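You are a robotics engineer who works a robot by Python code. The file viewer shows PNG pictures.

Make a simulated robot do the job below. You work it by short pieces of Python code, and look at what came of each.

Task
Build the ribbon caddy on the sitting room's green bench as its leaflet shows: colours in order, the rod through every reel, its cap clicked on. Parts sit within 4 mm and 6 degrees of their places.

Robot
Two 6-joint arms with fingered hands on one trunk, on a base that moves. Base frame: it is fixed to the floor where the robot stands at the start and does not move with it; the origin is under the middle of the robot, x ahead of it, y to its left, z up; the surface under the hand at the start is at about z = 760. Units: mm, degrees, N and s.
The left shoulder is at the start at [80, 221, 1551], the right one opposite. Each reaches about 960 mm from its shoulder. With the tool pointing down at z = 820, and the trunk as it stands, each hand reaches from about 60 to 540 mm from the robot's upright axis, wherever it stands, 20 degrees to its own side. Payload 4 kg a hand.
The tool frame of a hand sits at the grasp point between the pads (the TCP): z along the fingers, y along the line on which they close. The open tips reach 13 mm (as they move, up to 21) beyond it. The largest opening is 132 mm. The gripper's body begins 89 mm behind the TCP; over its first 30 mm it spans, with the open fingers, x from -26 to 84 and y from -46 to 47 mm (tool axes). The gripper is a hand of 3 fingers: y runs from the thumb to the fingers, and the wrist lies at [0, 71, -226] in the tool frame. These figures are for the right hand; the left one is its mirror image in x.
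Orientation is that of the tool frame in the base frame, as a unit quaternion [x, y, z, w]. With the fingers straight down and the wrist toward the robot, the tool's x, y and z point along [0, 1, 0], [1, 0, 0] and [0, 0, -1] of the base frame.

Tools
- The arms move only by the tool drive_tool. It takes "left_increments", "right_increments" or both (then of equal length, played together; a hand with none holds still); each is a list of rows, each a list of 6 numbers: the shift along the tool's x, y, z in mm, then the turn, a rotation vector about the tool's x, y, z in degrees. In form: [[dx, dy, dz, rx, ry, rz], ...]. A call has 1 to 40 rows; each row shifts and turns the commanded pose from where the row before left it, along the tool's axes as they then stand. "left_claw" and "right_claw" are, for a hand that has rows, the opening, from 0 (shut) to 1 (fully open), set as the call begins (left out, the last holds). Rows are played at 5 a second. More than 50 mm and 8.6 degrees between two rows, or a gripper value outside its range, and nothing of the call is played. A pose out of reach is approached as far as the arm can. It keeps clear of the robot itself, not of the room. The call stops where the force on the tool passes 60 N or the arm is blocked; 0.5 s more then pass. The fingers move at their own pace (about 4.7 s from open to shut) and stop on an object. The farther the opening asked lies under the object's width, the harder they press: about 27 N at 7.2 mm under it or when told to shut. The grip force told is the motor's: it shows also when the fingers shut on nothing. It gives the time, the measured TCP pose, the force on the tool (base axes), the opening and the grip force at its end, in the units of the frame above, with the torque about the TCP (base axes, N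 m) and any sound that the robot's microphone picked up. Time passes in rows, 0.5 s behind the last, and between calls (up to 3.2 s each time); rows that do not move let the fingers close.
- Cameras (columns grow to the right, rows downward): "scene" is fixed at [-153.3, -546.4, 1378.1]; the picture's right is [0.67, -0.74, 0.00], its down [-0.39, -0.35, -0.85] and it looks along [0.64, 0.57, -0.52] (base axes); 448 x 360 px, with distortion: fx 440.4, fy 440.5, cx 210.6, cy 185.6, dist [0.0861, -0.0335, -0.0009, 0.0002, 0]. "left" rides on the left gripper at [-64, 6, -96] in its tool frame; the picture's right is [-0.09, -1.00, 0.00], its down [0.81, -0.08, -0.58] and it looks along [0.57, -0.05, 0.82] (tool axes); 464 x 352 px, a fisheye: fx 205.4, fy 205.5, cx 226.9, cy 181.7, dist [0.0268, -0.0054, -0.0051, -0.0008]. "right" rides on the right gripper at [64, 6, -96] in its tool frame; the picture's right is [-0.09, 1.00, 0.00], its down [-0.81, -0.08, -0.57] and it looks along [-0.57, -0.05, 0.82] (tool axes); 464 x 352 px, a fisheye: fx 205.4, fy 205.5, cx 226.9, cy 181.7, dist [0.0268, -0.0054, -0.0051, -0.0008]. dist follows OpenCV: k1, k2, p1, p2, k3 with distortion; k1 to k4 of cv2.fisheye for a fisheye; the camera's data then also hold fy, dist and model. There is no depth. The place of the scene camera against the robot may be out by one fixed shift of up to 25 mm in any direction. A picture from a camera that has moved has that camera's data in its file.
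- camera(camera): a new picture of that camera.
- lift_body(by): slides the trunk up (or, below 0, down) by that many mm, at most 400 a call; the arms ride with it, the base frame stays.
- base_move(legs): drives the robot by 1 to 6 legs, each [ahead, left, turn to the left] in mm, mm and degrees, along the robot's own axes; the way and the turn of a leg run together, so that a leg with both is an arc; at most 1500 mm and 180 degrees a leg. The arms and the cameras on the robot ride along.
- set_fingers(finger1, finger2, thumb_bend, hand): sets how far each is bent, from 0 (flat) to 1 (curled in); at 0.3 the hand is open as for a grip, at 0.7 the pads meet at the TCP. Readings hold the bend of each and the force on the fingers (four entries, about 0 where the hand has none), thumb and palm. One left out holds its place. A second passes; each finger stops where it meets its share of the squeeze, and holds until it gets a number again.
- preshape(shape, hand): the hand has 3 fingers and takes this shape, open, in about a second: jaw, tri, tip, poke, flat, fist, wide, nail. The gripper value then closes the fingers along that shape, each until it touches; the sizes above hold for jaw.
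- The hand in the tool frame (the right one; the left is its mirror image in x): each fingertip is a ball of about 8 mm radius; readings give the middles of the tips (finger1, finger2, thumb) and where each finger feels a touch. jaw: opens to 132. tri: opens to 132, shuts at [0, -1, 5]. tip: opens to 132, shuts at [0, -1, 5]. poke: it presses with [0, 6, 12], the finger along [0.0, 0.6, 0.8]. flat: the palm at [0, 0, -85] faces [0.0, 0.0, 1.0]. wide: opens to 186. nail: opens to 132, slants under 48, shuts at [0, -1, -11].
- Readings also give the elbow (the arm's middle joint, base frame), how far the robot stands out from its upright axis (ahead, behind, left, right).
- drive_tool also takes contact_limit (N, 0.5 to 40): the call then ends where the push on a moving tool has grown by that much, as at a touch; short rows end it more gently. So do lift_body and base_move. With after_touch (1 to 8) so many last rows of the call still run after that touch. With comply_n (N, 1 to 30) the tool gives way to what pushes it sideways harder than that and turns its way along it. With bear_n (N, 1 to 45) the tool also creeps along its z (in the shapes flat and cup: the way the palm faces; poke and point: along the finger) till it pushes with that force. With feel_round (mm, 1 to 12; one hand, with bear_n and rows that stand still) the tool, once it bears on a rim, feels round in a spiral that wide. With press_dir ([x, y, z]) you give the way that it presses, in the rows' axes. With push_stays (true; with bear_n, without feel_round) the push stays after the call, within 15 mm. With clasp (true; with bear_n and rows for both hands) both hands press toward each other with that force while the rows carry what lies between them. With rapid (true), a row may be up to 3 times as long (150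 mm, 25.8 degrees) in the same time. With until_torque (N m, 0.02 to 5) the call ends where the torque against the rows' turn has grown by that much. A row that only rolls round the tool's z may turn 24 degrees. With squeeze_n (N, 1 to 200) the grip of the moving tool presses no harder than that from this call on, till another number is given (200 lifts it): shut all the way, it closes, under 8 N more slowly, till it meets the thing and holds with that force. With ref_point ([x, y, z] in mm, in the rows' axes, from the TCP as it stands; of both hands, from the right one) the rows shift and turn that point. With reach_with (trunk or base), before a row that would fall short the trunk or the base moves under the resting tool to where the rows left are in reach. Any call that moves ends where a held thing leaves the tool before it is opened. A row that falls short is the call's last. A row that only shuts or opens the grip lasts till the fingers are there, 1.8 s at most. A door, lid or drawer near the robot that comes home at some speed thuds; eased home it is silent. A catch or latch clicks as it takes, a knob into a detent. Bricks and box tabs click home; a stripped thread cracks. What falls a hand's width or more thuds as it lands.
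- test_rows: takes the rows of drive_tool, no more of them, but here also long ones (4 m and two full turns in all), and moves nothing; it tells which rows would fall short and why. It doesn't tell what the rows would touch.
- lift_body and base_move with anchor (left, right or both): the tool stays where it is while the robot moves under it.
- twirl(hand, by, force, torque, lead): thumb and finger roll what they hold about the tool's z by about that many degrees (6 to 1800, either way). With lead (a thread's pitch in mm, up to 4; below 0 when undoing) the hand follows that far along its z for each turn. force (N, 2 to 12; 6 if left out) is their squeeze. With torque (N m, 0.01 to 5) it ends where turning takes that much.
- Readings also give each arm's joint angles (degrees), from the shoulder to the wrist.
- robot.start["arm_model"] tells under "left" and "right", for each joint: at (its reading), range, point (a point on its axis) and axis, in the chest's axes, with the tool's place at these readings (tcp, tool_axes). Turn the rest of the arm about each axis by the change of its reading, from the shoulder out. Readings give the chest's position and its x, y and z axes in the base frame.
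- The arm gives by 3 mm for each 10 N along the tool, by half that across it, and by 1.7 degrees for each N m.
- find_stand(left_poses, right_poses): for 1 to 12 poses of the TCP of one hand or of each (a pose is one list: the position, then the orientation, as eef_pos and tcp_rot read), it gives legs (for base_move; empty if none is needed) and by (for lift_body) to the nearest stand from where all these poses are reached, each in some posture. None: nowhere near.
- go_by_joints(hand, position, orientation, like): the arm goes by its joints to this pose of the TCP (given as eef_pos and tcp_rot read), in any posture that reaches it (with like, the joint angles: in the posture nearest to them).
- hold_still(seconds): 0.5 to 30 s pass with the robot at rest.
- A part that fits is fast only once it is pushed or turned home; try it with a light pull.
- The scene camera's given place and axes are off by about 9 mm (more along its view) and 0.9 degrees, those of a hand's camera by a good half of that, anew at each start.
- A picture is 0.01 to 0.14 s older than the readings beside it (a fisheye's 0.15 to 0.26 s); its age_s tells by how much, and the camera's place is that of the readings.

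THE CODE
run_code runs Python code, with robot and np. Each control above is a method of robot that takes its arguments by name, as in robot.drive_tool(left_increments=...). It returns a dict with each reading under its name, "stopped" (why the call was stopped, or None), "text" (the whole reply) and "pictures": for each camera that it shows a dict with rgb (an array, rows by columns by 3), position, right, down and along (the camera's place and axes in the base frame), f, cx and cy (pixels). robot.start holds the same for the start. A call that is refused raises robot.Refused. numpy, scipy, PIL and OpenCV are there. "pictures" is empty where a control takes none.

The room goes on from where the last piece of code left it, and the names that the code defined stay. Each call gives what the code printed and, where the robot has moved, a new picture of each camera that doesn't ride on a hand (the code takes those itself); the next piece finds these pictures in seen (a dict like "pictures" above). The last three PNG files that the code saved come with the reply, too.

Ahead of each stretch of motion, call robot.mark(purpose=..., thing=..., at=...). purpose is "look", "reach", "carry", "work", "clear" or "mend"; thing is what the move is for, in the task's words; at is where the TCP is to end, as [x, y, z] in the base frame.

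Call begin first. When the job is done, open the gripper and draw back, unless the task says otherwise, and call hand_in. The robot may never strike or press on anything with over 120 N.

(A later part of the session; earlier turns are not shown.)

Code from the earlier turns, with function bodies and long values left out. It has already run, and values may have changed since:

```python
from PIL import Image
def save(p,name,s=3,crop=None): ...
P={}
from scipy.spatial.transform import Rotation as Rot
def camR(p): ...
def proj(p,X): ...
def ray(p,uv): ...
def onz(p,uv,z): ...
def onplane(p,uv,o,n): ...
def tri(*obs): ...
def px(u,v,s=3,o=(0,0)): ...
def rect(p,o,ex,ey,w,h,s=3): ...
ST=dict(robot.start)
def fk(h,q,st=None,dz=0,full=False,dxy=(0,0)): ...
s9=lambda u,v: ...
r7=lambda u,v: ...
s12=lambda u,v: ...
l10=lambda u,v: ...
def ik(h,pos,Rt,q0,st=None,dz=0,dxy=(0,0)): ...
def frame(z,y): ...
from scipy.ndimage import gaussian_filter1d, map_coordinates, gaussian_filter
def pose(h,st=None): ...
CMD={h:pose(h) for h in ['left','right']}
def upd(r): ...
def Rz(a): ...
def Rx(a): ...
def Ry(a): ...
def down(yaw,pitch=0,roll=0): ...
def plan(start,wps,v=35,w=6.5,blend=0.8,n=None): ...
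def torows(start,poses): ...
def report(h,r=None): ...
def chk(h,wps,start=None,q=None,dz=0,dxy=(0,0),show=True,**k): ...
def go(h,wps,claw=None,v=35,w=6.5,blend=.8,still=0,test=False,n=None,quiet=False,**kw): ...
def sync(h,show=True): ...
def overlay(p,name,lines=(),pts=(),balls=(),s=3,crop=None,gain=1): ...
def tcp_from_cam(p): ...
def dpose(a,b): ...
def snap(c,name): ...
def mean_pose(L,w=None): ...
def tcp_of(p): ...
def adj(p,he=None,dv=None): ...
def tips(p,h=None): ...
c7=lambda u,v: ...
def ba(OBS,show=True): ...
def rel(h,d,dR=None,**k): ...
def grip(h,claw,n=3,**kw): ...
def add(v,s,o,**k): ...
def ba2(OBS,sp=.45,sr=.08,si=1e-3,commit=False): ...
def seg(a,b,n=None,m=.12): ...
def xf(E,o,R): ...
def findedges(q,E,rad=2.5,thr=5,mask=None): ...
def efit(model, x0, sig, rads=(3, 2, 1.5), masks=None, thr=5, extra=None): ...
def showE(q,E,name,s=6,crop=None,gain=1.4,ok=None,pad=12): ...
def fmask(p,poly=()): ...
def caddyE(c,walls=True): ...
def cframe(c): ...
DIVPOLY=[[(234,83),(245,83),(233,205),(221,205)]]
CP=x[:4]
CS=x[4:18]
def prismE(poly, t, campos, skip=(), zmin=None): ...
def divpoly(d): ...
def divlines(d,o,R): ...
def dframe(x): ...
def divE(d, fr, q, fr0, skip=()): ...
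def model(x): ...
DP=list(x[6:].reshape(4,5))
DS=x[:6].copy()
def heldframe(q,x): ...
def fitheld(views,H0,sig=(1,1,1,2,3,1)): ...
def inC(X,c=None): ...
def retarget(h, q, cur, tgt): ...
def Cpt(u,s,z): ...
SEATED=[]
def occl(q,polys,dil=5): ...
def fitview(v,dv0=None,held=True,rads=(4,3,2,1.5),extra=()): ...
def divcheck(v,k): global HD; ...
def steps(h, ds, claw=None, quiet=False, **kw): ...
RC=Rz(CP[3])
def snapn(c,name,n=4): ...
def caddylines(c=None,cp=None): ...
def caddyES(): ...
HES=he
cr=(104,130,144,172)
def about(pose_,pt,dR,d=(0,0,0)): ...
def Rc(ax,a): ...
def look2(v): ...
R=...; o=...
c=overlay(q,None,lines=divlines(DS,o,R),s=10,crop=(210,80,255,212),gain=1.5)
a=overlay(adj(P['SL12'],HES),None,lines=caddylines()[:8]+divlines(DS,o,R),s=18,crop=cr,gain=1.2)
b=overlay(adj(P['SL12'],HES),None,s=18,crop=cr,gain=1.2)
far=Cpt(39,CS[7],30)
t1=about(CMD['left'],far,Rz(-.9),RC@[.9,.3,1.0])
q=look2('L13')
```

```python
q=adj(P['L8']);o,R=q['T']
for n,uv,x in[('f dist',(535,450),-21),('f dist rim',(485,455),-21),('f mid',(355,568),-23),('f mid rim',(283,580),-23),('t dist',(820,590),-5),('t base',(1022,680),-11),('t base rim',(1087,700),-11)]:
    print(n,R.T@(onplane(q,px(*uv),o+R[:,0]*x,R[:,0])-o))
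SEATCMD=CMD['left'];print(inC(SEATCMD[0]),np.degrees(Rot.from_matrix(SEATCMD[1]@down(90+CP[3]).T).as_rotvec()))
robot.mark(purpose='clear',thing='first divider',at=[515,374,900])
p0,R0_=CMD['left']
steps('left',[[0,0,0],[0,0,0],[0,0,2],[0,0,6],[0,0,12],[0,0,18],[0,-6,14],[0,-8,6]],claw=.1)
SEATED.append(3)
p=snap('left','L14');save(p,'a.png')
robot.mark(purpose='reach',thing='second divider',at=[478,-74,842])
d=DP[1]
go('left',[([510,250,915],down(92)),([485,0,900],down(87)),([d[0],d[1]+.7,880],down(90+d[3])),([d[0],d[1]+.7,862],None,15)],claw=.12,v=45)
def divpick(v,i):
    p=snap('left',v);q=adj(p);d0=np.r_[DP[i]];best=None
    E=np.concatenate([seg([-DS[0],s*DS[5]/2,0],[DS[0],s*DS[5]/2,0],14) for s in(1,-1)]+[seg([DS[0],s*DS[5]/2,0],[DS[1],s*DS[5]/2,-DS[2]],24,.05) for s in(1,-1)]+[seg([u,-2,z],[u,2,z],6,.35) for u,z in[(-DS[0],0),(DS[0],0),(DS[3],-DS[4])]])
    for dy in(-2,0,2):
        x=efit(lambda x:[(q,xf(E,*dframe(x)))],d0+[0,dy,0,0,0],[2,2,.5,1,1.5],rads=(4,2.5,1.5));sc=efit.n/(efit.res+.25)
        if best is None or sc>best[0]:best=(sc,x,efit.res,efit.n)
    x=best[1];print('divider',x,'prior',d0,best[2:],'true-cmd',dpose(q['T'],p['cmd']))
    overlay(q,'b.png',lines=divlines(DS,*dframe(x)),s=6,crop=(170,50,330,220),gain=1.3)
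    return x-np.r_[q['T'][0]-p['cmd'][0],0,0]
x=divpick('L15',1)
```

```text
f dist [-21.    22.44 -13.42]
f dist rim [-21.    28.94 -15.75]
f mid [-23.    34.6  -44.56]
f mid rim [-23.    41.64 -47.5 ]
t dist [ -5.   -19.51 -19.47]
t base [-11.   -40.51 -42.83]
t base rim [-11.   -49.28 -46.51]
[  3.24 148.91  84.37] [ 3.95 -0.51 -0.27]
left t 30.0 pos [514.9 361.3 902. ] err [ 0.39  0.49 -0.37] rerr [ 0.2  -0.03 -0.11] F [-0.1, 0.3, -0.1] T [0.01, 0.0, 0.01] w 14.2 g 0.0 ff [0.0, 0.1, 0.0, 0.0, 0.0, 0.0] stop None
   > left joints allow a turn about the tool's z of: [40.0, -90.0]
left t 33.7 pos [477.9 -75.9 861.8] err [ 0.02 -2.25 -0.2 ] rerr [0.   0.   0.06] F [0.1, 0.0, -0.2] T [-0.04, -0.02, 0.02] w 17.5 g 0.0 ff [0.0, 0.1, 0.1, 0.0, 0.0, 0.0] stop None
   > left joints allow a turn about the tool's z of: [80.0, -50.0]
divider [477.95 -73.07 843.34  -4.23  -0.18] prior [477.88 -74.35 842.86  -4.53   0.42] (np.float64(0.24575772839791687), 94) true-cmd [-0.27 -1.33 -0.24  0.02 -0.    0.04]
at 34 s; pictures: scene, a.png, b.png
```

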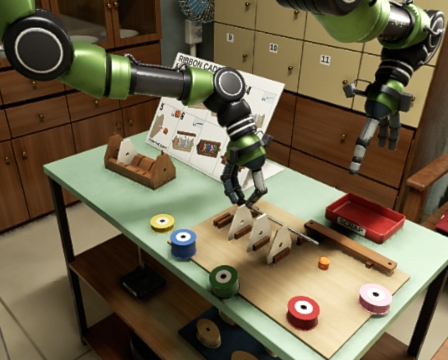

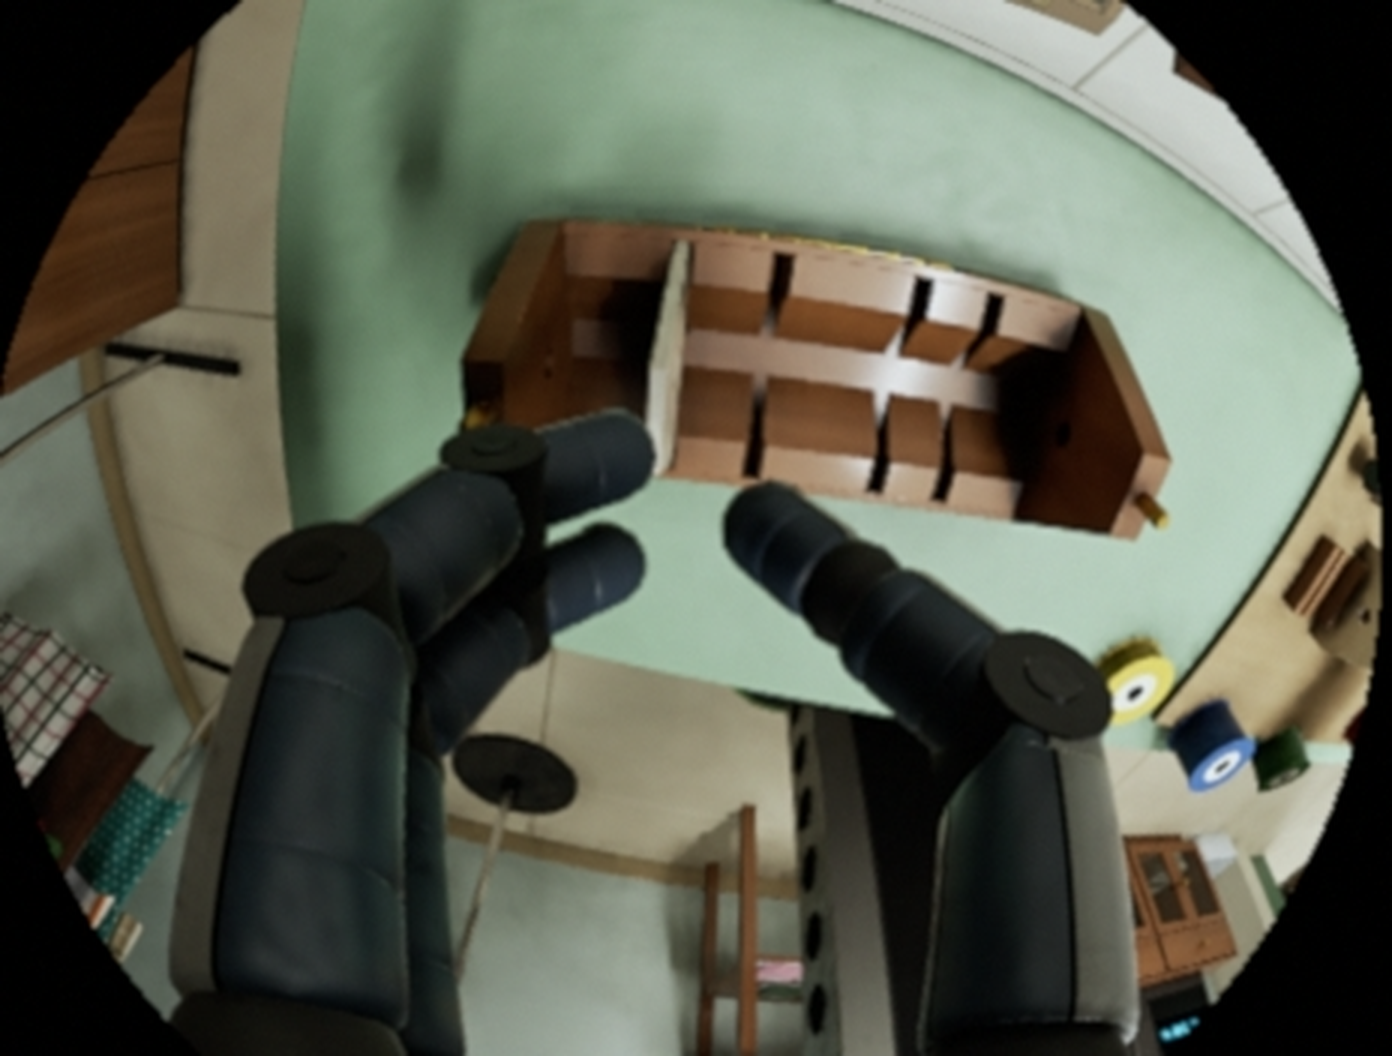

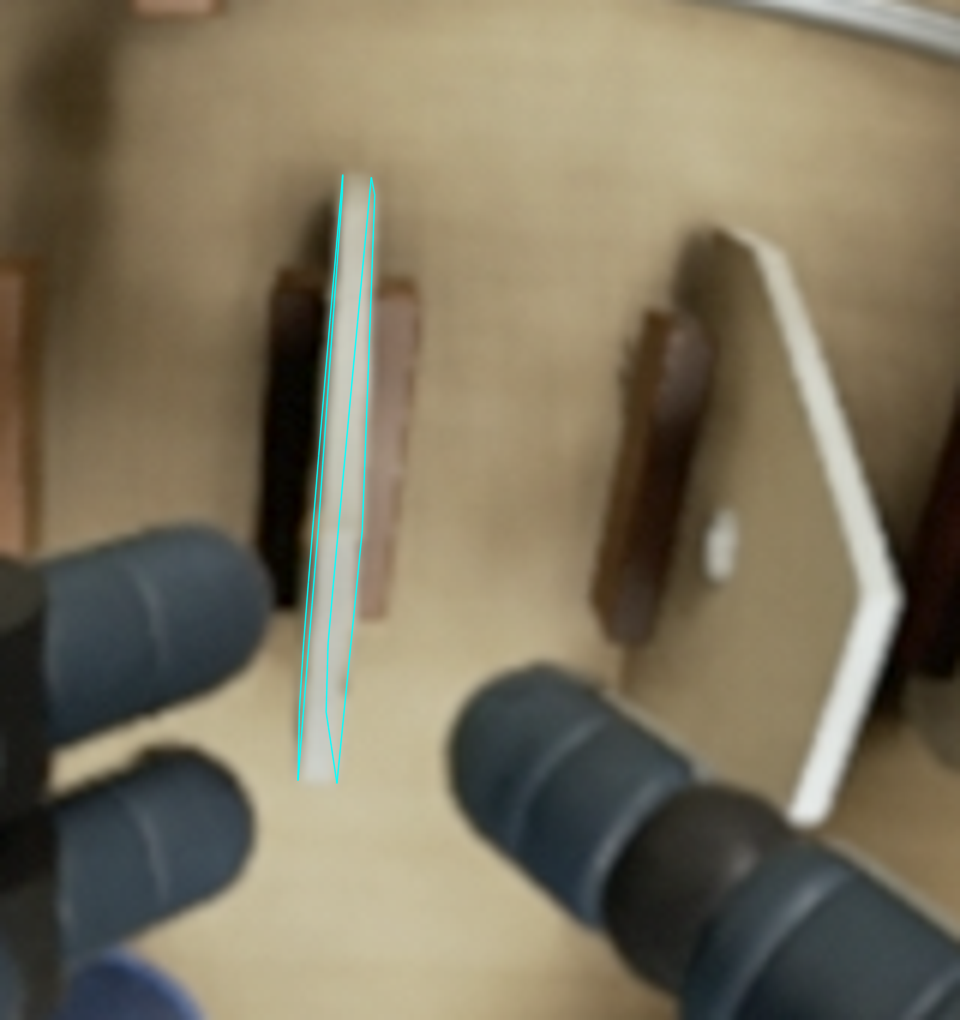

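```python
def divgrab(x):
    R=down(90+x[3]);go('left',[([x[0]+.5,x[1]+.4,x[2]-1.2],R)],v=12,claw=.1,quiet=True)
    grip('left',0,squeeze_n=14)
def divcarry(k,name):
    robot.mark(purpose='carry',thing=name,at=[float(a) for a in Cpt(0,CS[4+k],84)])
    p0,R0_=CMD['left'];Rt=Rc(0,3.5)@down(90+CP[3])
    go('left',[(p0+[0,0,35],R0_,14),([492,max(p0[1]+120,40),935],down(88)),(Cpt(0,-20,192),Rt),(Cpt(1,CS[4+k]-8,190),Rt),(Cpt(1,CS[4+k],165),Rt,30),(Cpt(1,CS[4+k],122),Rt,20)],v=45)
divgrab(x)
if min(ST['left_finger forces'][:2])>3:
    divcarry(0,'second divider')
    HD=np.array([-.5,-.7,2,0,-3.4,-.5]);DV0=np.array([-.5,.2,0,-.25,.05,.13])
    q=divcheck('L16',0)
```

```text
left t 36.5 pos [478.7 -71.5 841.4] err [-0.02 -0.16 -0.97] rerr [ 0.11 -0.   -0.24] F [-0.4, 0.4, -0.1] T [0.0, -0.05, 0.0] w 0.6 g 13.8 ff [7.0, 6.9, 0.0, 0.0, 13.8, 0.1] stop None
   > left_mean force: [-0.07, 0.13, 0.19]
   > left_touch: [[-12.1, 3.8, 4.4], [12.6, 2.6, 4.7], [0.8, -0.9, 4.1]]
   > right_mean force: [-0.2, -0.07, 0.03]
   > left joints allow a turn about the tool's z of: [60.0, -50.0]
  tips [[-12.0, 9.1, 4.4], [11.3, 9.8, 5.4], [0.1, -6.8, 3.6]]
left t 40.8 pos [517.8 270.6 882.3] err [-1.38 -0.66  0.3 ] rerr [ 0.05  0.01 -0.38] F [0.2, 0.3, -0.9] T [0.0, 0.0, 0.03] w 0.3 g 14.3 ff [6.8, 6.6, 0.0, 0.0, 13.6, 0.0] stop None
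   > left_touch: [[-10.6, 2.8, 5.3], [11.4, 2.8, 3.7], [0.4, -0.1, 4.5]]
   > left joints allow a turn about the tool's z of: [70.0, -80.0]
view L16 [ 0.41  1.62 -0.8  -0.16  0.05  0.03] 0.2510236055321449 163 true-cmd [-0.57  1.42 -0.36 -0.16  0.11 -0.15]
held [-1.02  0.65  1.54 -0.65 -3.91 -1.41] [0.26 0.06 0.42 0.34 0.29 0.2 ] 0.13245310398314167 89
top, far and near bottom corners against the slot [[ -0.5    2.02 123.22]
 [ 39.55   0.71  47.28]
 [-37.22   1.76  45.61]]
at 41 s; pictures: scene, a.png, c.png
```

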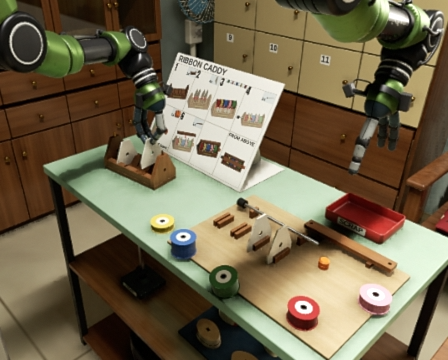

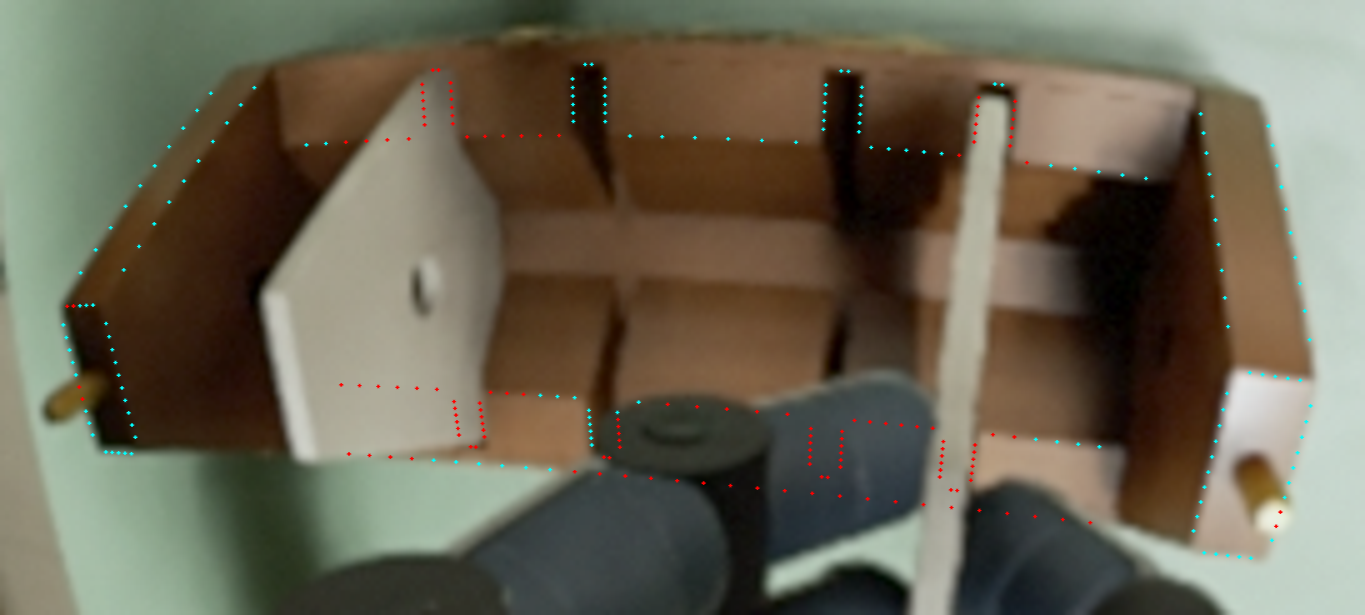

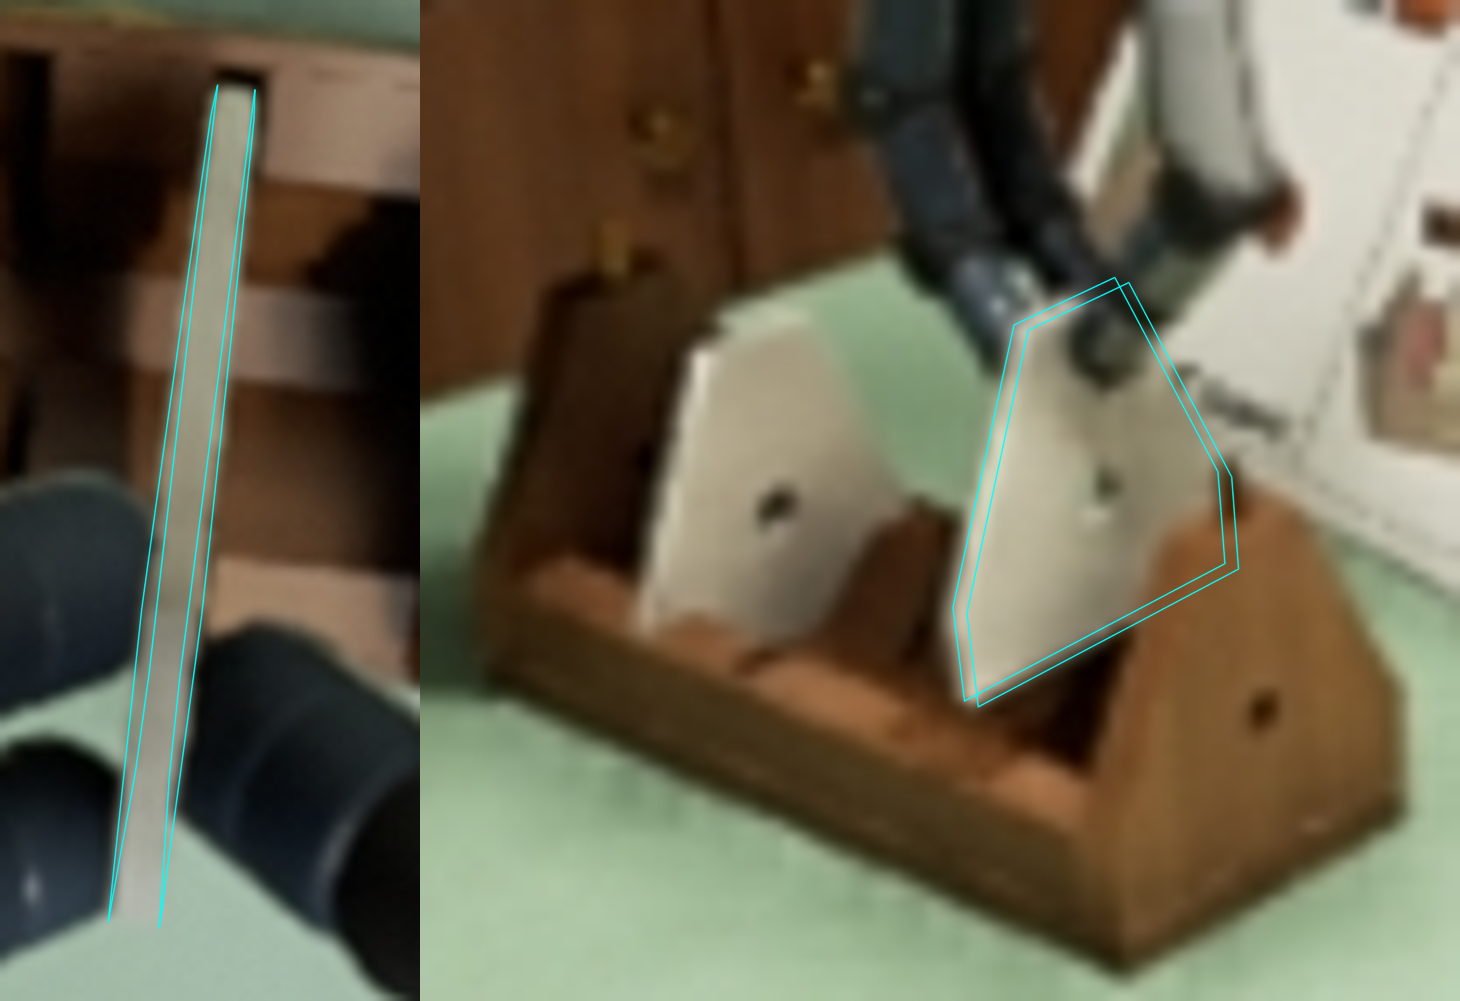

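```python
FC=np.array([38.4,0,-76.8])
def divtarget(k,u,z,tilt):
    R=RC@Ry(tilt);return (Cpt(u,CS[4+k],z)-R@FC,R)
def divdip(q,k,v):
    h=HD.copy();h[3]*=.7;cur=heldframe(q,h)
    a=retarget('left',q,cur,divtarget(k,38.0,33,2.5));b=retarget('left',q,cur,divtarget(k,38.0,27.3,2.5))
    r=go('left',[(*a,5),(*b,2.5)],blend=.5,contact_limit=3)
    p=snapn('left',v);q2,E,ok=fitview(v,q['dv']);o,R=heldframe(q2,h);print(inC([o,o+R@FC,o+R@(FC*[-1,1,1])])-[0,CS[4+k],0])
    a=overlay(q2,None,s=14,crop=(220,72,260,126),gain=1.3);b=overlay(adj(snapn('scene','S'+v),HES),None,lines=caddylines()[:8],s=14,crop=(110,132,170,186),gain=1.2)
    Image.fromarray(np.concatenate([a,b],1)).save('a.png');return q2,h
q2,h=divdip(q,0,'L17')
```

```text
left t 42.4 pos [522.2 270.7 864.4] err [-0.49  1.2  -0.01] rerr [-0.04 -0.35 -0.06] F [0.9, -0.5, 0.0] T [0.01, 0.03, -0.01] w 0.3 g 13.8 ff [7.0, 6.6, 0.0, 0.0, 13.4, 0.0] stop None
   > left_touch: [[-11.1, 3.3, 5.4], [11.9, 3.0, 3.6], [-0.3, -1.2, 3.9]]
   > left joints allow a turn about the tool's z of: [260.0, -80.0]
view L17 [-0.28 -0.2   0.27 -0.13 -0.04  0.17] 0.2506786978658897 157 true-cmd [-0.67 -0.    0.16 -0.11 -0.24  0.18]
[[  2.78  -1.42 106.21]
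 [ 38.28  -1.17  28.03]
 [-38.46  -1.6   30.9 ]]
at 42 s; pictures: scene, a.png
```

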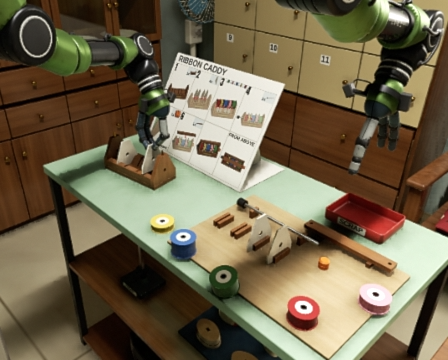

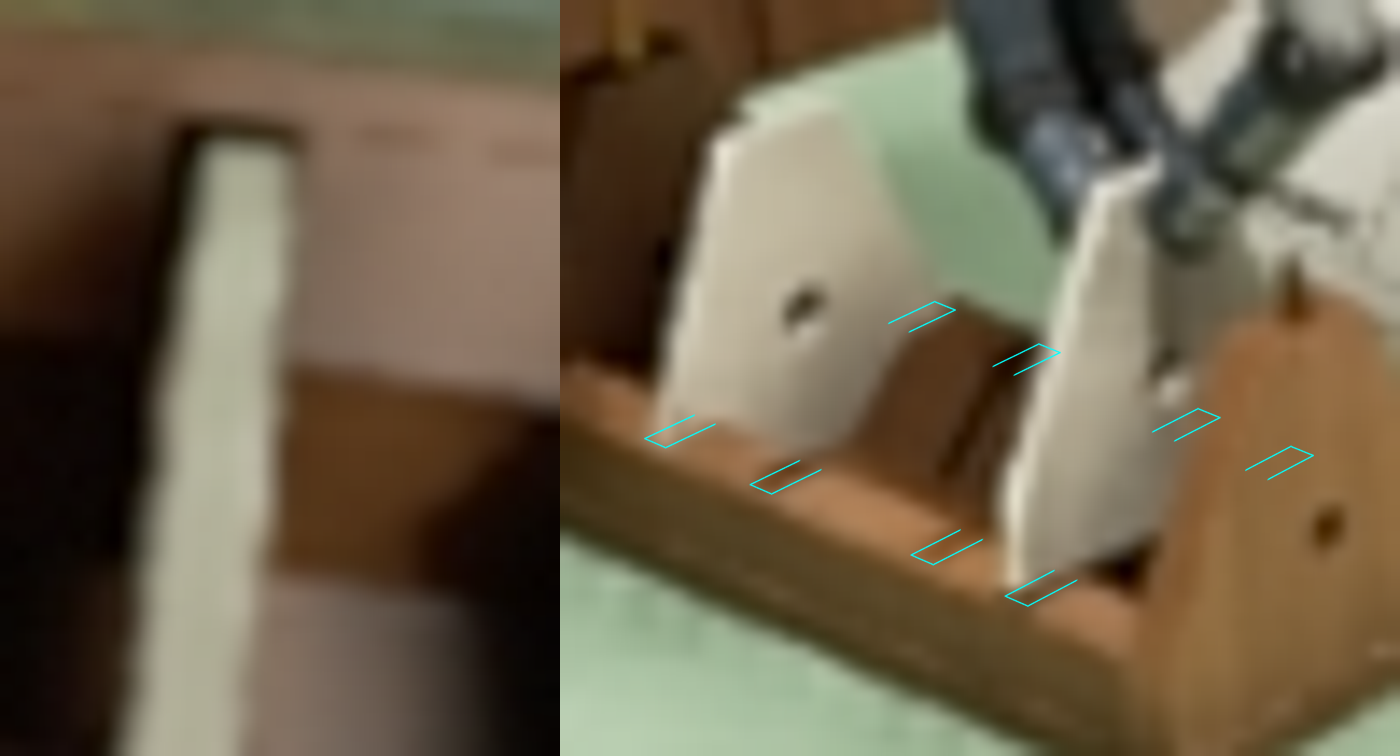

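```python
def play(h,ps,claw=None,still=0,**kw):
    rows=torows(CMD[h],ps)+[[0.]*6]*still;a={h+'_increments':rows}
    if claw is not None:a[h+'_claw']=float(claw)
    r=upd(robot.drive_tool(**a,**kw));CMD[h]=ps[-1];report(h,r)
    if r['stopped'] or 'out of reach' in r['text'] or any(k in kw for k in('comply_n','bear_n')): sync(h)
    return r
def divhome(q,h,k,u=39.3,zend=9.5,ds=0):
    cur=heldframe(q,h)
    L=[(27,2.5),(26.8,1.6),(26.5,.6),(25,0)]+[(z,0) for z in np.linspace(22,zend+2.4,4)]+[(zend+1.2,0),(zend,0)]
    ps=[retarget('left',q,cur,divtarget(k,u,z,t)) for z,t in L]
    return play('left',[(p+RC[:,1]*ds,R) for p,R in ps],contact_limit=3.5)
r=divhome(q2,h,0,ds=-.3)
def look2(v):
    p=snapn('left',v);q,E,ok=fitview(v);snapn('scene','S'+v)
    a=overlay(q,None,s=5,crop=(155,70,325,214),gain=1.3);b=overlay(adj(P['S'+v],HES),None,lines=caddylines()[:8],s=10,crop=(100,120,180,192),gain=1.2)
    Image.fromarray(np.concatenate([a,b],1)).save('a.png');print('TCP in caddy',inC(q['T'][0]));return q
q=look2('L18')
```

```text
left t 44.1 pos [521.  270.5 863.7] err [ 0.2   0.   19.17] rerr [-0.11  0.31 -0.02] F [1.0, 0.2, 1.5] T [0.02, 0.02, -0.02] w 0.2 g 14.0 ff [6.4, 7.2, 0.0, 0.0, 13.6, 0.0] stop stopped in row 6 (left hand): the force on the tool changed by as much as was asked; the commanded pose now lies on the row's line, as far along as the tool got
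   > left_touch: [[-11.3, 2.6, 5.8], [11.1, 1.6, 4.1], [-0.2, -2.9, 4.1]]
   > left joints allow a turn about the tool's z of: [260.0, -80.0]
   > stopped in row 6 (left hand): the force on the tool changed by as much as was asked; the commanded pose now lies on the row's line, as far along as the tool got
sync [-0.35 -0.01 -1.02] [ 0.13 -0.31  0.  ] rms 0.27796309212637976
view L18 [ 0.2   0.14 -1.39 -0.22  0.03  0.05] 0.25011819653159806 150 true-cmd [ 0.26 -0.28 -1.2  -0.3   0.21  0.03]
TCP in caddy [  2.66  44.12 101.48]
at 44 s; pictures: scene, a.png
```

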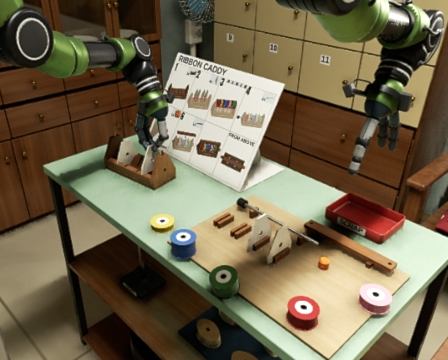

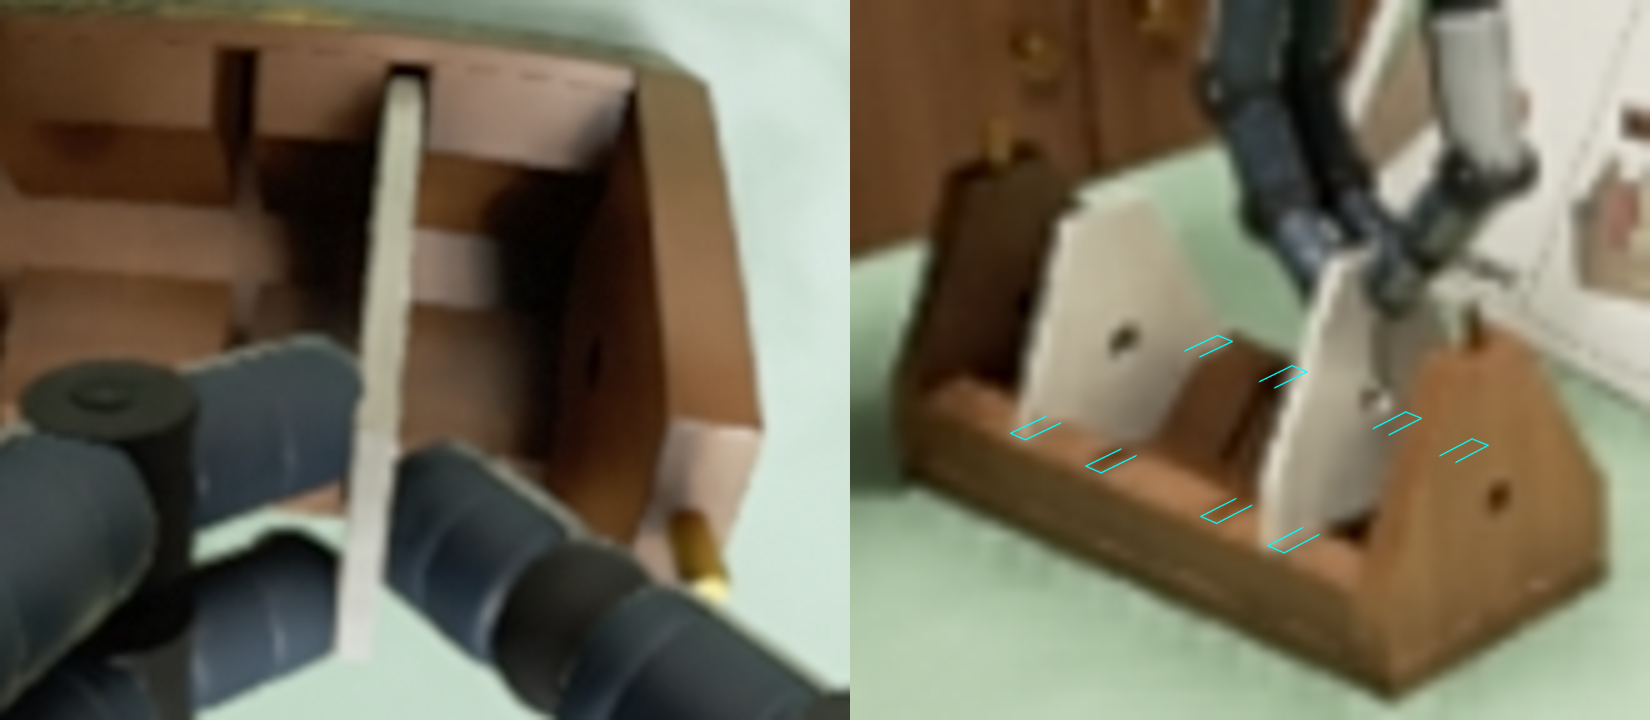

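```python
def gap(q,k):
    # brightness along the slot's middle at rail height, and across it near the far end
    us=np.arange(33,44,.5);im=np.array(q['rgb'],float)[...,1]
    uv=proj(q,np.array([Cpt(u,CS[4+k],30) for u in us]));print('u',dict(zip(us.tolist(),np.round(map_coordinates(im,[uv[:,1],uv[:,0]],order=3)).astype(int).tolist())))
    ss=np.arange(-5,5.1,.5);uv=proj(q,np.array([Cpt(35.5,CS[4+k]+s,30) for s in ss]));print('s',dict(zip(ss.tolist(),np.round(map_coordinates(im,[uv[:,1],uv[:,0]],order=3)).astype(int).tolist())))
for v,k in[('L11',3),('L12',3),('L13',3),('L17',0),('L18',0)]:print(v);gap(adj(P[v]),k)
robot.mark(purpose='mend',thing='second divider',at=[float(a) for a in Cpt(0,CS[4],84)])
r=steps('left',[[0,0,1.2],RC@[1.4,-.4,.2],RC@[1.3,0,0],[0,0,-1],[0,0,-1.5],[0,0,-2]]+[RC@[-.5,0,-3.]]*4+[[0,0,-1.2]]*3,contact_limit=3.5)
q=look2('L19');gap(q,0)
```

```text
L11
u {33.0: 151, 33.5: 152, 34.0: 153, 34.5: 152, 35.0: 152, 35.5: 151, 36.0: 151, 36.5: 152, 37.0: 152, 37.5: 152, 38.0: 145, 38.5: 122, 39.0: 87, 39.5: 59, 40.0: 55, 40.5: 76, 41.0: 92, 41.5: 93, 42.0: 91, 42.5: 90, 43.0: 86, 43.5: 77}
s {-5.0: 86, -4.5: 81, -4.0: 69, -3.5: 60, -3.0: 80, -2.5: 122, -2.0: 160, -1.5: 166, -1.0: 157, -0.5: 151, 0.0: 151, 0.5: 152, 1.0: 149, 1.5: 137, 2.0: 112, 2.5: 76, 3.0: 39, 3.5: 13, 4.0: 6, 4.5: 9, 5.0: 11}
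L12
u {33.0: 145, 33.5: 143, 34.0: 141, 34.5: 137, 35.0: 132, 35.5: 127, 36.0: 124, 36.5: 122, 37.0: 120, 37.5: 118, 38.0: 111, 38.5: 96, 39.0: 74, 39.5: 56, 40.0: 57, 40.5: 74, 41.0: 86, 41.5: 88, 42.0: 88, 42.5: 86, 43.0: 82, 43.5: 75}
s {-5.0: 84, -4.5: 78, -4.0: 67, -3.5: 58, -3.0: 65, -2.5: 89, -2.0: 117, -1.5: 131, -1.0: 131, -0.5: 129, 0.0: 127, 0.5: 126, 1.0: 121, 1.5: 108, 2.0: 87, 2.5: 58, 3.0: 30, 3.5: 12, 4.0: 7, 4.5: 8, 5.0: 9}
L13
u {33.0: 144, 33.5: 143, 34.0: 141, 34.5: 138, 35.0: 135, 35.5: 133, 36.0: 131, 36.5: 130, 37.0: 129, 37.5: 127, 38.0: 125, 38.5: 122, 39.0: 118, 39.5: 110, 40.0: 100, 40.5: 92, 41.0: 90, 41.5: 91, 42.0: 92, 42.5: 92, 43.0: 92, 43.5: 87}
s {-5.0: 94, -4.5: 89, -4.0: 73, -3.5: 52, -3.0: 54, -2.5: 90, -2.0: 129, -1.5: 142, -1.0: 137, -0.5: 133, 0.0: 133, 0.5: 134, 1.0: 131, 1.5: 115, 2.0: 87, 2.5: 51, 3.0: 26, 3.5: 29, 4.0: 37, 4.5: 42, 5.0: 46}
L17
u {33.0: 163, 33.5: 160, 34.0: 156, 34.5: 154, 35.0: 152, 35.5: 151, 36.0: 151, 36.5: 151, 37.0: 149, 37.5: 142, 38.0: 119, 38.5: 81, 39.0: 42, 39.5: 28, 40.0: 43, 40.5: 65, 41.0: 80, 41.5: 82, 42.0: 81, 42.5: 80, 43.0: 79, 43.5: 75}
s {-5.0: 78, -4.5: 78, -4.0: 79, -3.5: 88, -3.0: 106, -2.5: 129, -2.0: 145, -1.5: 150, -1.0: 152, -0.5: 153, 0.0: 151, 0.5: 143, 1.0: 122, 1.5: 88, 2.0: 52, 2.5: 22, 3.0: 7, 3.5: 7, 4.0: 14, 4.5: 19, 5.0: 21}
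L18
u {33.0: 143, 33.5: 135, 34.0: 127, 34.5: 122, 35.0: 117, 35.5: 112, 36.0: 103, 36.5: 89, 37.0: 68, 37.5: 40, 38.0: 13, 38.5: -3, 39.0: 2, 39.5: 25, 40.0: 59, 40.5: 90, 41.0: 104, 41.5: 105, 42.0: 104, 42.5: 104, 43.0: 100, 43.5: 89}
s {-5.0: 87, -4.5: 84, -4.0: 77, -3.5: 57, -3.0: 33, -2.5: 30, -2.0: 52, -1.5: 84, -1.0: 104, -0.5: 111, 0.0: 112, 0.5: 111, 1.0: 111, 1.5: 109, 2.0: 101, 2.5: 82, 3.0: 54, 3.5: 33, 4.0: 26, 4.5: 29, 5.0: 33}
left t 47.2 pos [521.8 269.9 847.5] err [ 0.43 -0.24  3.52] rerr [-0.24  0.19 -0.12] F [-0.2, 1.8, 0.6] T [-0.07, -0.02, -0.04] w 0.2 g 14.0 ff [7.0, 6.9, 0.0, 0.0, 15.5, 0.1] stop stopped in row 13 (left hand): the force on the tool changed by as much as was asked; the commanded pose now lies on the row's line, as far along as the tool got
   > left_touch: [[-11.9, 2.6, 5.0], [12.5, 2.6, 3.8], [0.0, -1.1, 4.3]]
   > left joints allow a turn about the tool's z of: [260.0, -80.0]
   > stopped in row 13 (left hand): the force on the tool changed by as much as was asked; the commanded pose now lies on the row's line, as far along as the tool got
sync [-0.35  0.41 -0.08] [ 0.25 -0.19  0.12] rms 0.2697025367177503
view L19 [ 0.01  0.18 -1.63 -0.11  0.2   0.15] 0.22853008267126468 135 true-cmd [-0.01  0.17 -2.03 -0.24  0.3   0.12]
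TCP in caddy [ 3.19 44.34 85.39]
u {33.0: 155, 33.5: 154, 34.0: 153, 34.5: 151, 35.0: 148, 35.5: 146, 36.0: 142, 36.5: 137, 37.0: 132, 37.5: 130, 38.0: 127, 38.5: 123, 39.0: 115, 39.5: 104, 40.0: 94, 40.5: 89, 41.0: 89, 41.5: 90, 42.0: 90, 42.5: 89, 43.0: 86, 43.5: 79}
s {-5.0: 79, -4.5: 77, -4.0: 67, -3.5: 51, -3.0: 47, -2.5: 71, -2.0: 110, -1.5: 134, -1.0: 143, -0.5: 146, 0.0: 146, 0.5: 146, 1.0: 143, 1.5: 128, 2.0: 94, 2.5: 54, 3.0: 28, 3.5: 25, 4.0: 37, 4.5: 47, 5.0: 50}
at 47 s; pictures: scene, a.png
```

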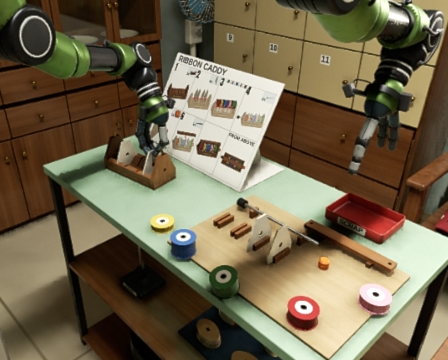

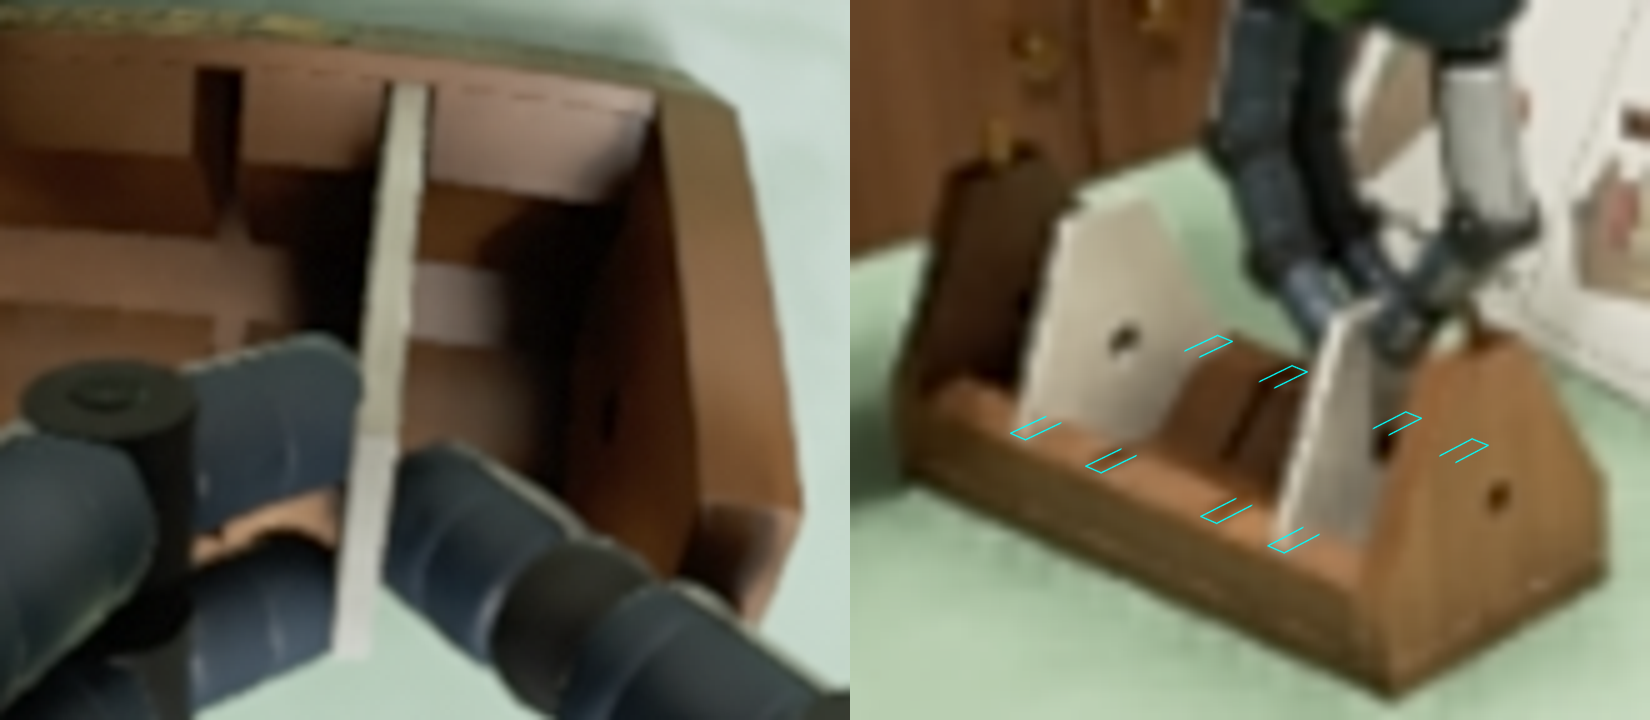

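```python
print(ST['left_bend']);b=ST['left_bend']
robot.mark(purpose='clear',thing='second divider',at=[519,262,905])
r=upd(robot.set_fingers(hand='left',finger1=b[0]-.05,finger2=b[1]-.05,thumb_bend=b[2]-.005));report('left',r);print(ST['left_fingertips'],ST['left_bend'])
steps('left',[[0,0,2],[0,-1,5],[0,-1,11],[0,0,18],[0,-6,14],[0,-8,6]])
SEATED.append(0)
p=snap('left','L20');q,E,ok=fitview('L20',held=False);overlay(q,'a.png',lines=sum([divlines(DS,Cpt(0,CS[4+i],86),RC) for i in SEATED],[]),s=6,crop=(60,50,290,200),gain=1.3);
```

```text
[0.7, 0.7, 0.7]
left t 48.6 pos [521.5 269.6 846.5] err [ 0.05 -0.71 -0.92] rerr [-0.13  0.08 -0.12] F [0.0, 0.2, 0.4] T [-0.01, 0.04, 0.02] w 12.9 g 0.6 ff [0.0, 0.0, 0.0, 0.0, 0.3, 0.1] stop None
   > left_mean force: [0.25, 1.07, 1.13]
   > right_mean force: [0.07, 0.08, -0.15]
[[-12.3, 15.9, 5.5], [12.3, 16.6, 4.8], [0.0, -9.1, 4.4]] [0.65, 0.65, 0.7]
left t 50.4 pos [521.7 254.7 902.4] err [ 0.25  0.39 -1.02] rerr [-0.13  0.08 -0.12] F [-0.1, -0.1, 0.1] T [0.01, 0.05, 0.01] w 14.3 g 0.0 ff [0.0, 0.1, 0.1, 0.1, 0.0, 0.0] stop None
   > left joints allow a turn about the tool's z of: [50.0, -80.0]
view L20 [ 1.62 -1.37 -0.78  0.09 -0.18  0.64] 0.23140626433188988 96 true-cmd [ 1.17 -1.81 -1.14  0.04 -0.09  0.62]
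at 50 s; pictures: scene, a.png
```

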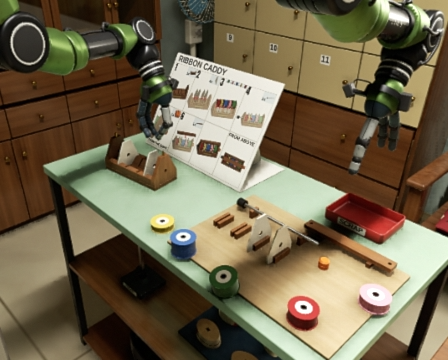

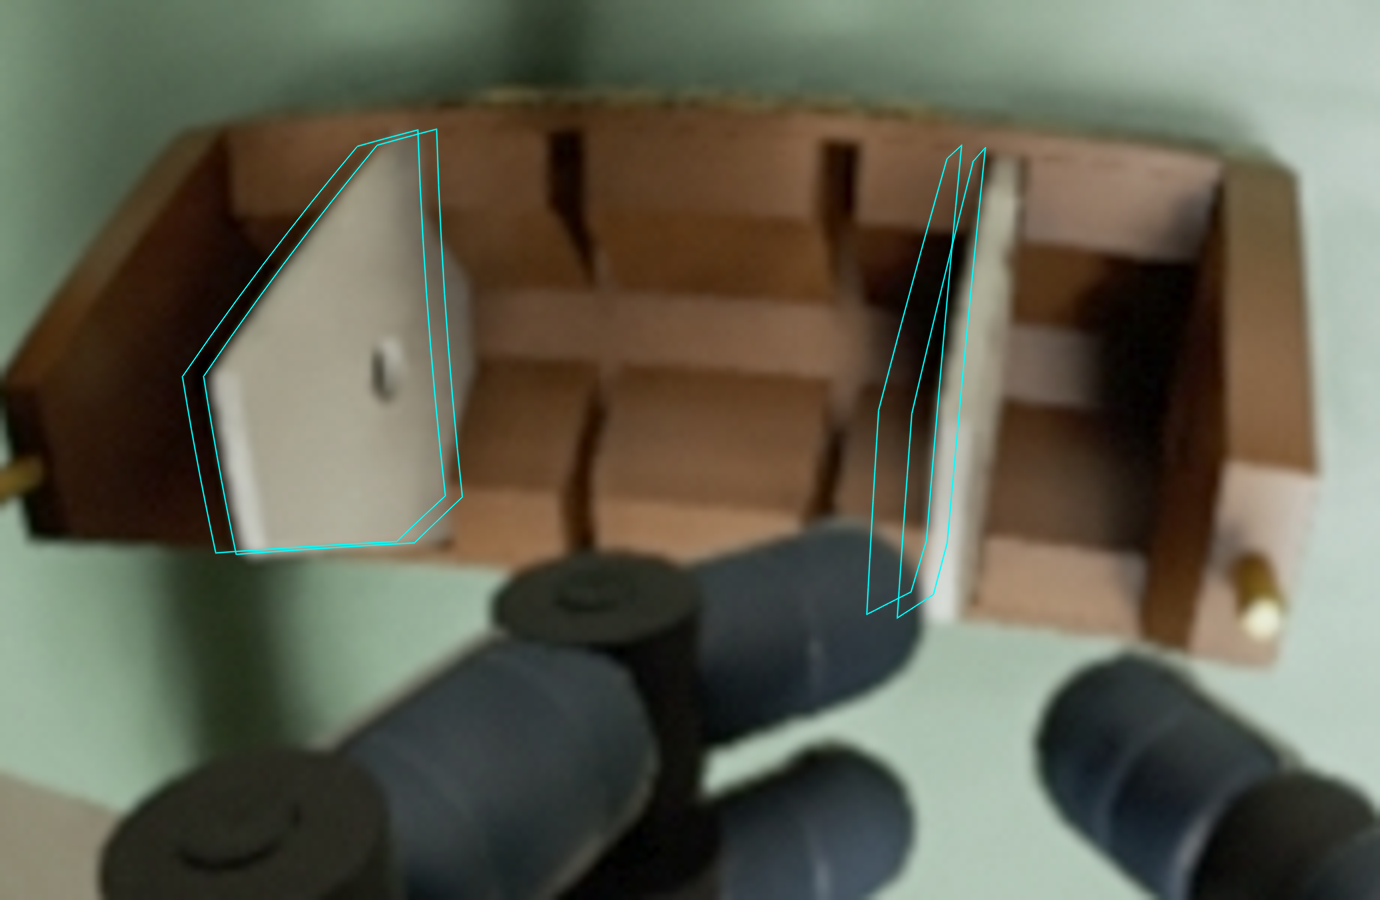

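```python
print(ST['left_fingertips'],ST['left_bend'])
def fitcaddy(v,guess,held=False,rads=(4,3,2,1.5),extra=()):
    global CP,RC
    p=P[v];p['dv']=DV0.copy();q=adj(p);CP=np.array(guess,float)
    m=fmask(p,DIVPOLY if held else ())|occl(q,[np.concatenate(divlines(DS,Cpt(0,CS[4+i],85),Rz(CP[3]))) for i in SEATED]+list(extra))
    x=efit(lambda x:[(adj(p,None,DV0+np.r_[0,0,x[4:],0]),xf(caddyE(CS),*cframe(x)))],np.r_[guess,0,0,0],[4,4,.01,2,1,.15,.15],rads=rads,masks=[m])
    print('caddy',x,efit.res,efit.n);CP=x[:4];RC=Rz(CP[3]);p['dv']=DV0+np.r_[0,0,x[4:],0];return adj(p),xf(caddyE(CS),*cframe(CP)),efit.M[0][2]
def fitcaddyS(v,guess):
    q=adj(P[v],HES);x=efit(lambda x:[(q,xf(caddyES(),*cframe(x)))],guess,[5,5,.01,3],rads=(3,2,1.5));print('caddy by scene',x,efit.res);return x
CP0=CP.copy()
snapn('scene','S20');xs=fitcaddyS('S20',CP+[0,-5,0,0])
q,E,ok=fitcaddy('L20',xs);showE(q,E,'a.png',ok=ok);
```

```text
[[-12.3, 15.9, 5.5], [11.6, 16.2, 5.1], [0.3, -11.2, 3.8]] [0.65, 0.65, 0.7]
caddy by scene [520.25 221.24 760.     3.33] 0.11544689009950254
caddy [518.73 220.01 760.     3.18  -1.07  -0.01   0.02] 0.14336067311624304 175
at 50 s; pictures: a.png
```

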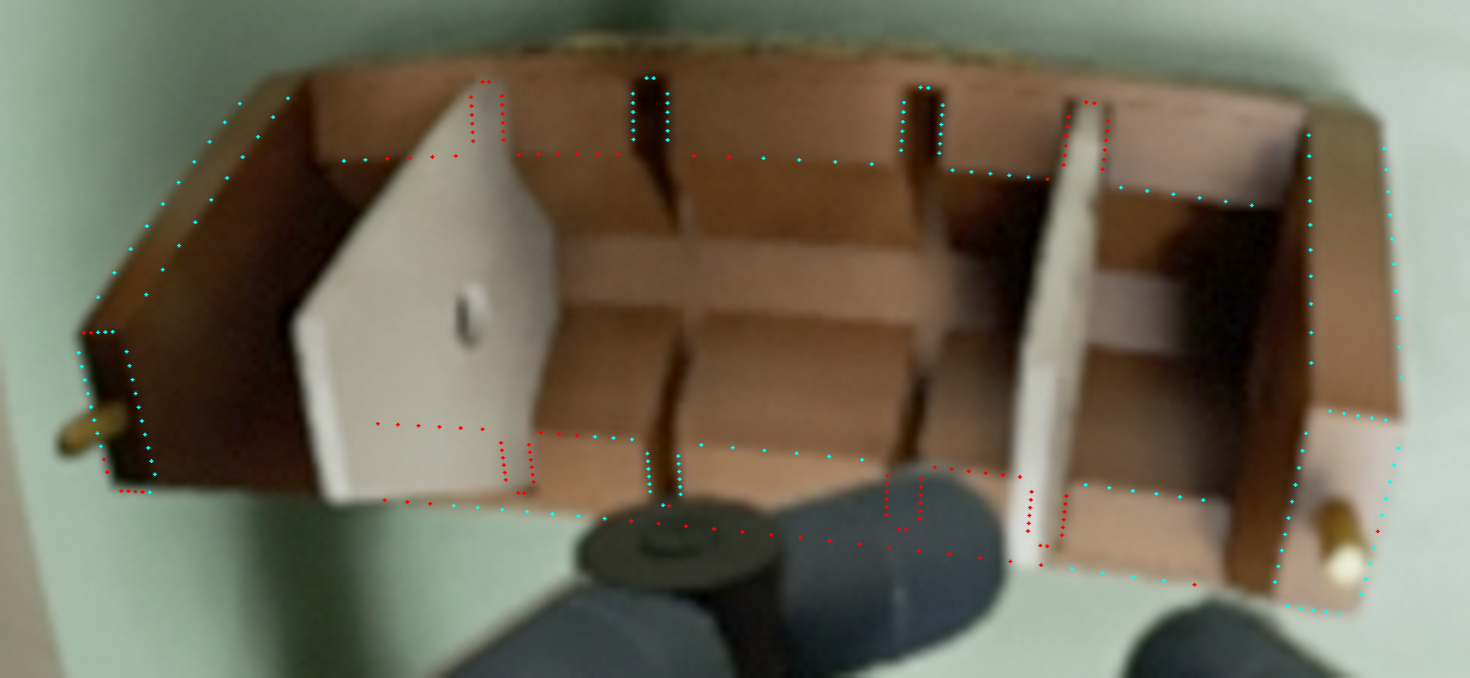

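```python
CP=np.array([519.3,220.5,760,3.22]);RC=Rz(CP[3])
def divreach(i,name,v):
    d=DP[i];robot.mark(purpose='reach',thing=name,at=[float(a) for a in d[:3]])
    go('left',[([508,min(200,CMD['left'][0][1]-50),915],down(92)),([485,d[1]+80,900],down(87)),([d[0],d[1]+2,880],down(90+d[3])),([d[0],d[1]+2,862],None,15)],claw=.12,v=45)
    return divpick(v,i)
x=divreach(2,'third divider','L21')
if np.linalg.norm(x[:3]-DP[2][:3])<5:
    divgrab(x)
    if min(ST['left_finger forces'][:2])>3:
        divcarry(1,'third divider')
        HD=np.array([-.8,0,1.8,0,-3.6,-1])
        q=divcheck('L22',1)
```

```text
left t 53.7 pos [ 473.1 -129.6  861.7] err [-0.15 -1.71 -0.3 ] rerr [ 0.11 -0.01  0.04] F [0.5, 0.3, 0.2] T [0.01, -0.01, -0.01] w 15.0 g 0.0 ff [0.0, 0.0, 0.0, 0.1, 0.0, 0.1] stop None
   > left joints allow a turn about the tool's z of: [50.0, -50.0]
divider [ 474.48 -128.01  843.03   -4.64    0.29] prior [ 473.25 -129.89  842.3    -5.08    0.57] (np.float64(0.21998539226161398), 87) true-cmd [-0.06 -1.17 -0.04  0.04 -0.04 -0.  ]
left t 56.4 pos [ 475.9 -126.7  841.6] err [ 0.86 -0.27 -0.27] rerr [-0.   -0.11  0.05] F [0.7, 0.2, -0.3] T [-0.01, 0.02, 0.04] w 1.2 g 14.1 ff [6.6, 6.8, 0.0, 0.0, 13.2, 0.1] stop None
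   > left_mean force: [0.01, 0.06, 0.21]
   > left_touch: [[-11.9, 3.5, 5.5], [11.9, 3.0, 4.9], [-0.1, -1.6, 4.4]]
   > right_mean force: [-0.17, 0.05, -0.12]
   > left joints allow a turn about the tool's z of: [40.0, -50.0]
  tips [[-11.9, 7.8, 5.5], [11.5, 8.0, 4.6], [0.2, -6.7, 3.1]]
left t 61.0 pos [516.9 290.8 883.4] err [ 0.61 -1.02  1.4 ] rerr [-0.06  0.14 -0.35] F [-0.1, -0.3, -0.4] T [0.0, 0.0, -0.02] w 0.7 g 14.2 ff [6.7, 6.7, 0.0, 0.1, 13.3, 0.1] stop None
   > left_touch: [[-12.0, 3.0, 3.5], [12.6, 3.2, 3.7], [0.1, -1.0, 3.8]]
   > left joints allow a turn about the tool's z of: [60.0, -90.0]
view L22 [-1.71  0.38 -1.51 -0.2   0.04  0.1 ] 0.13741068628046638 144 true-cmd [-1.38 -0.42 -0.85 -0.29  0.13 -0.12]
held [-2.58  0.51  1.82 -0.69 -3.49 -1.17] [0.28 0.06 0.38 0.35 0.31 0.21] 0.1899730566337095 89
top, far and near bottom corners against the slot [[ -2.97   0.08 123.  ]
 [ 36.73  -0.85  46.88]
 [-40.05   0.24  45.55]]
at 61 s; pictures: scene, b.png, a.png, c.png
```

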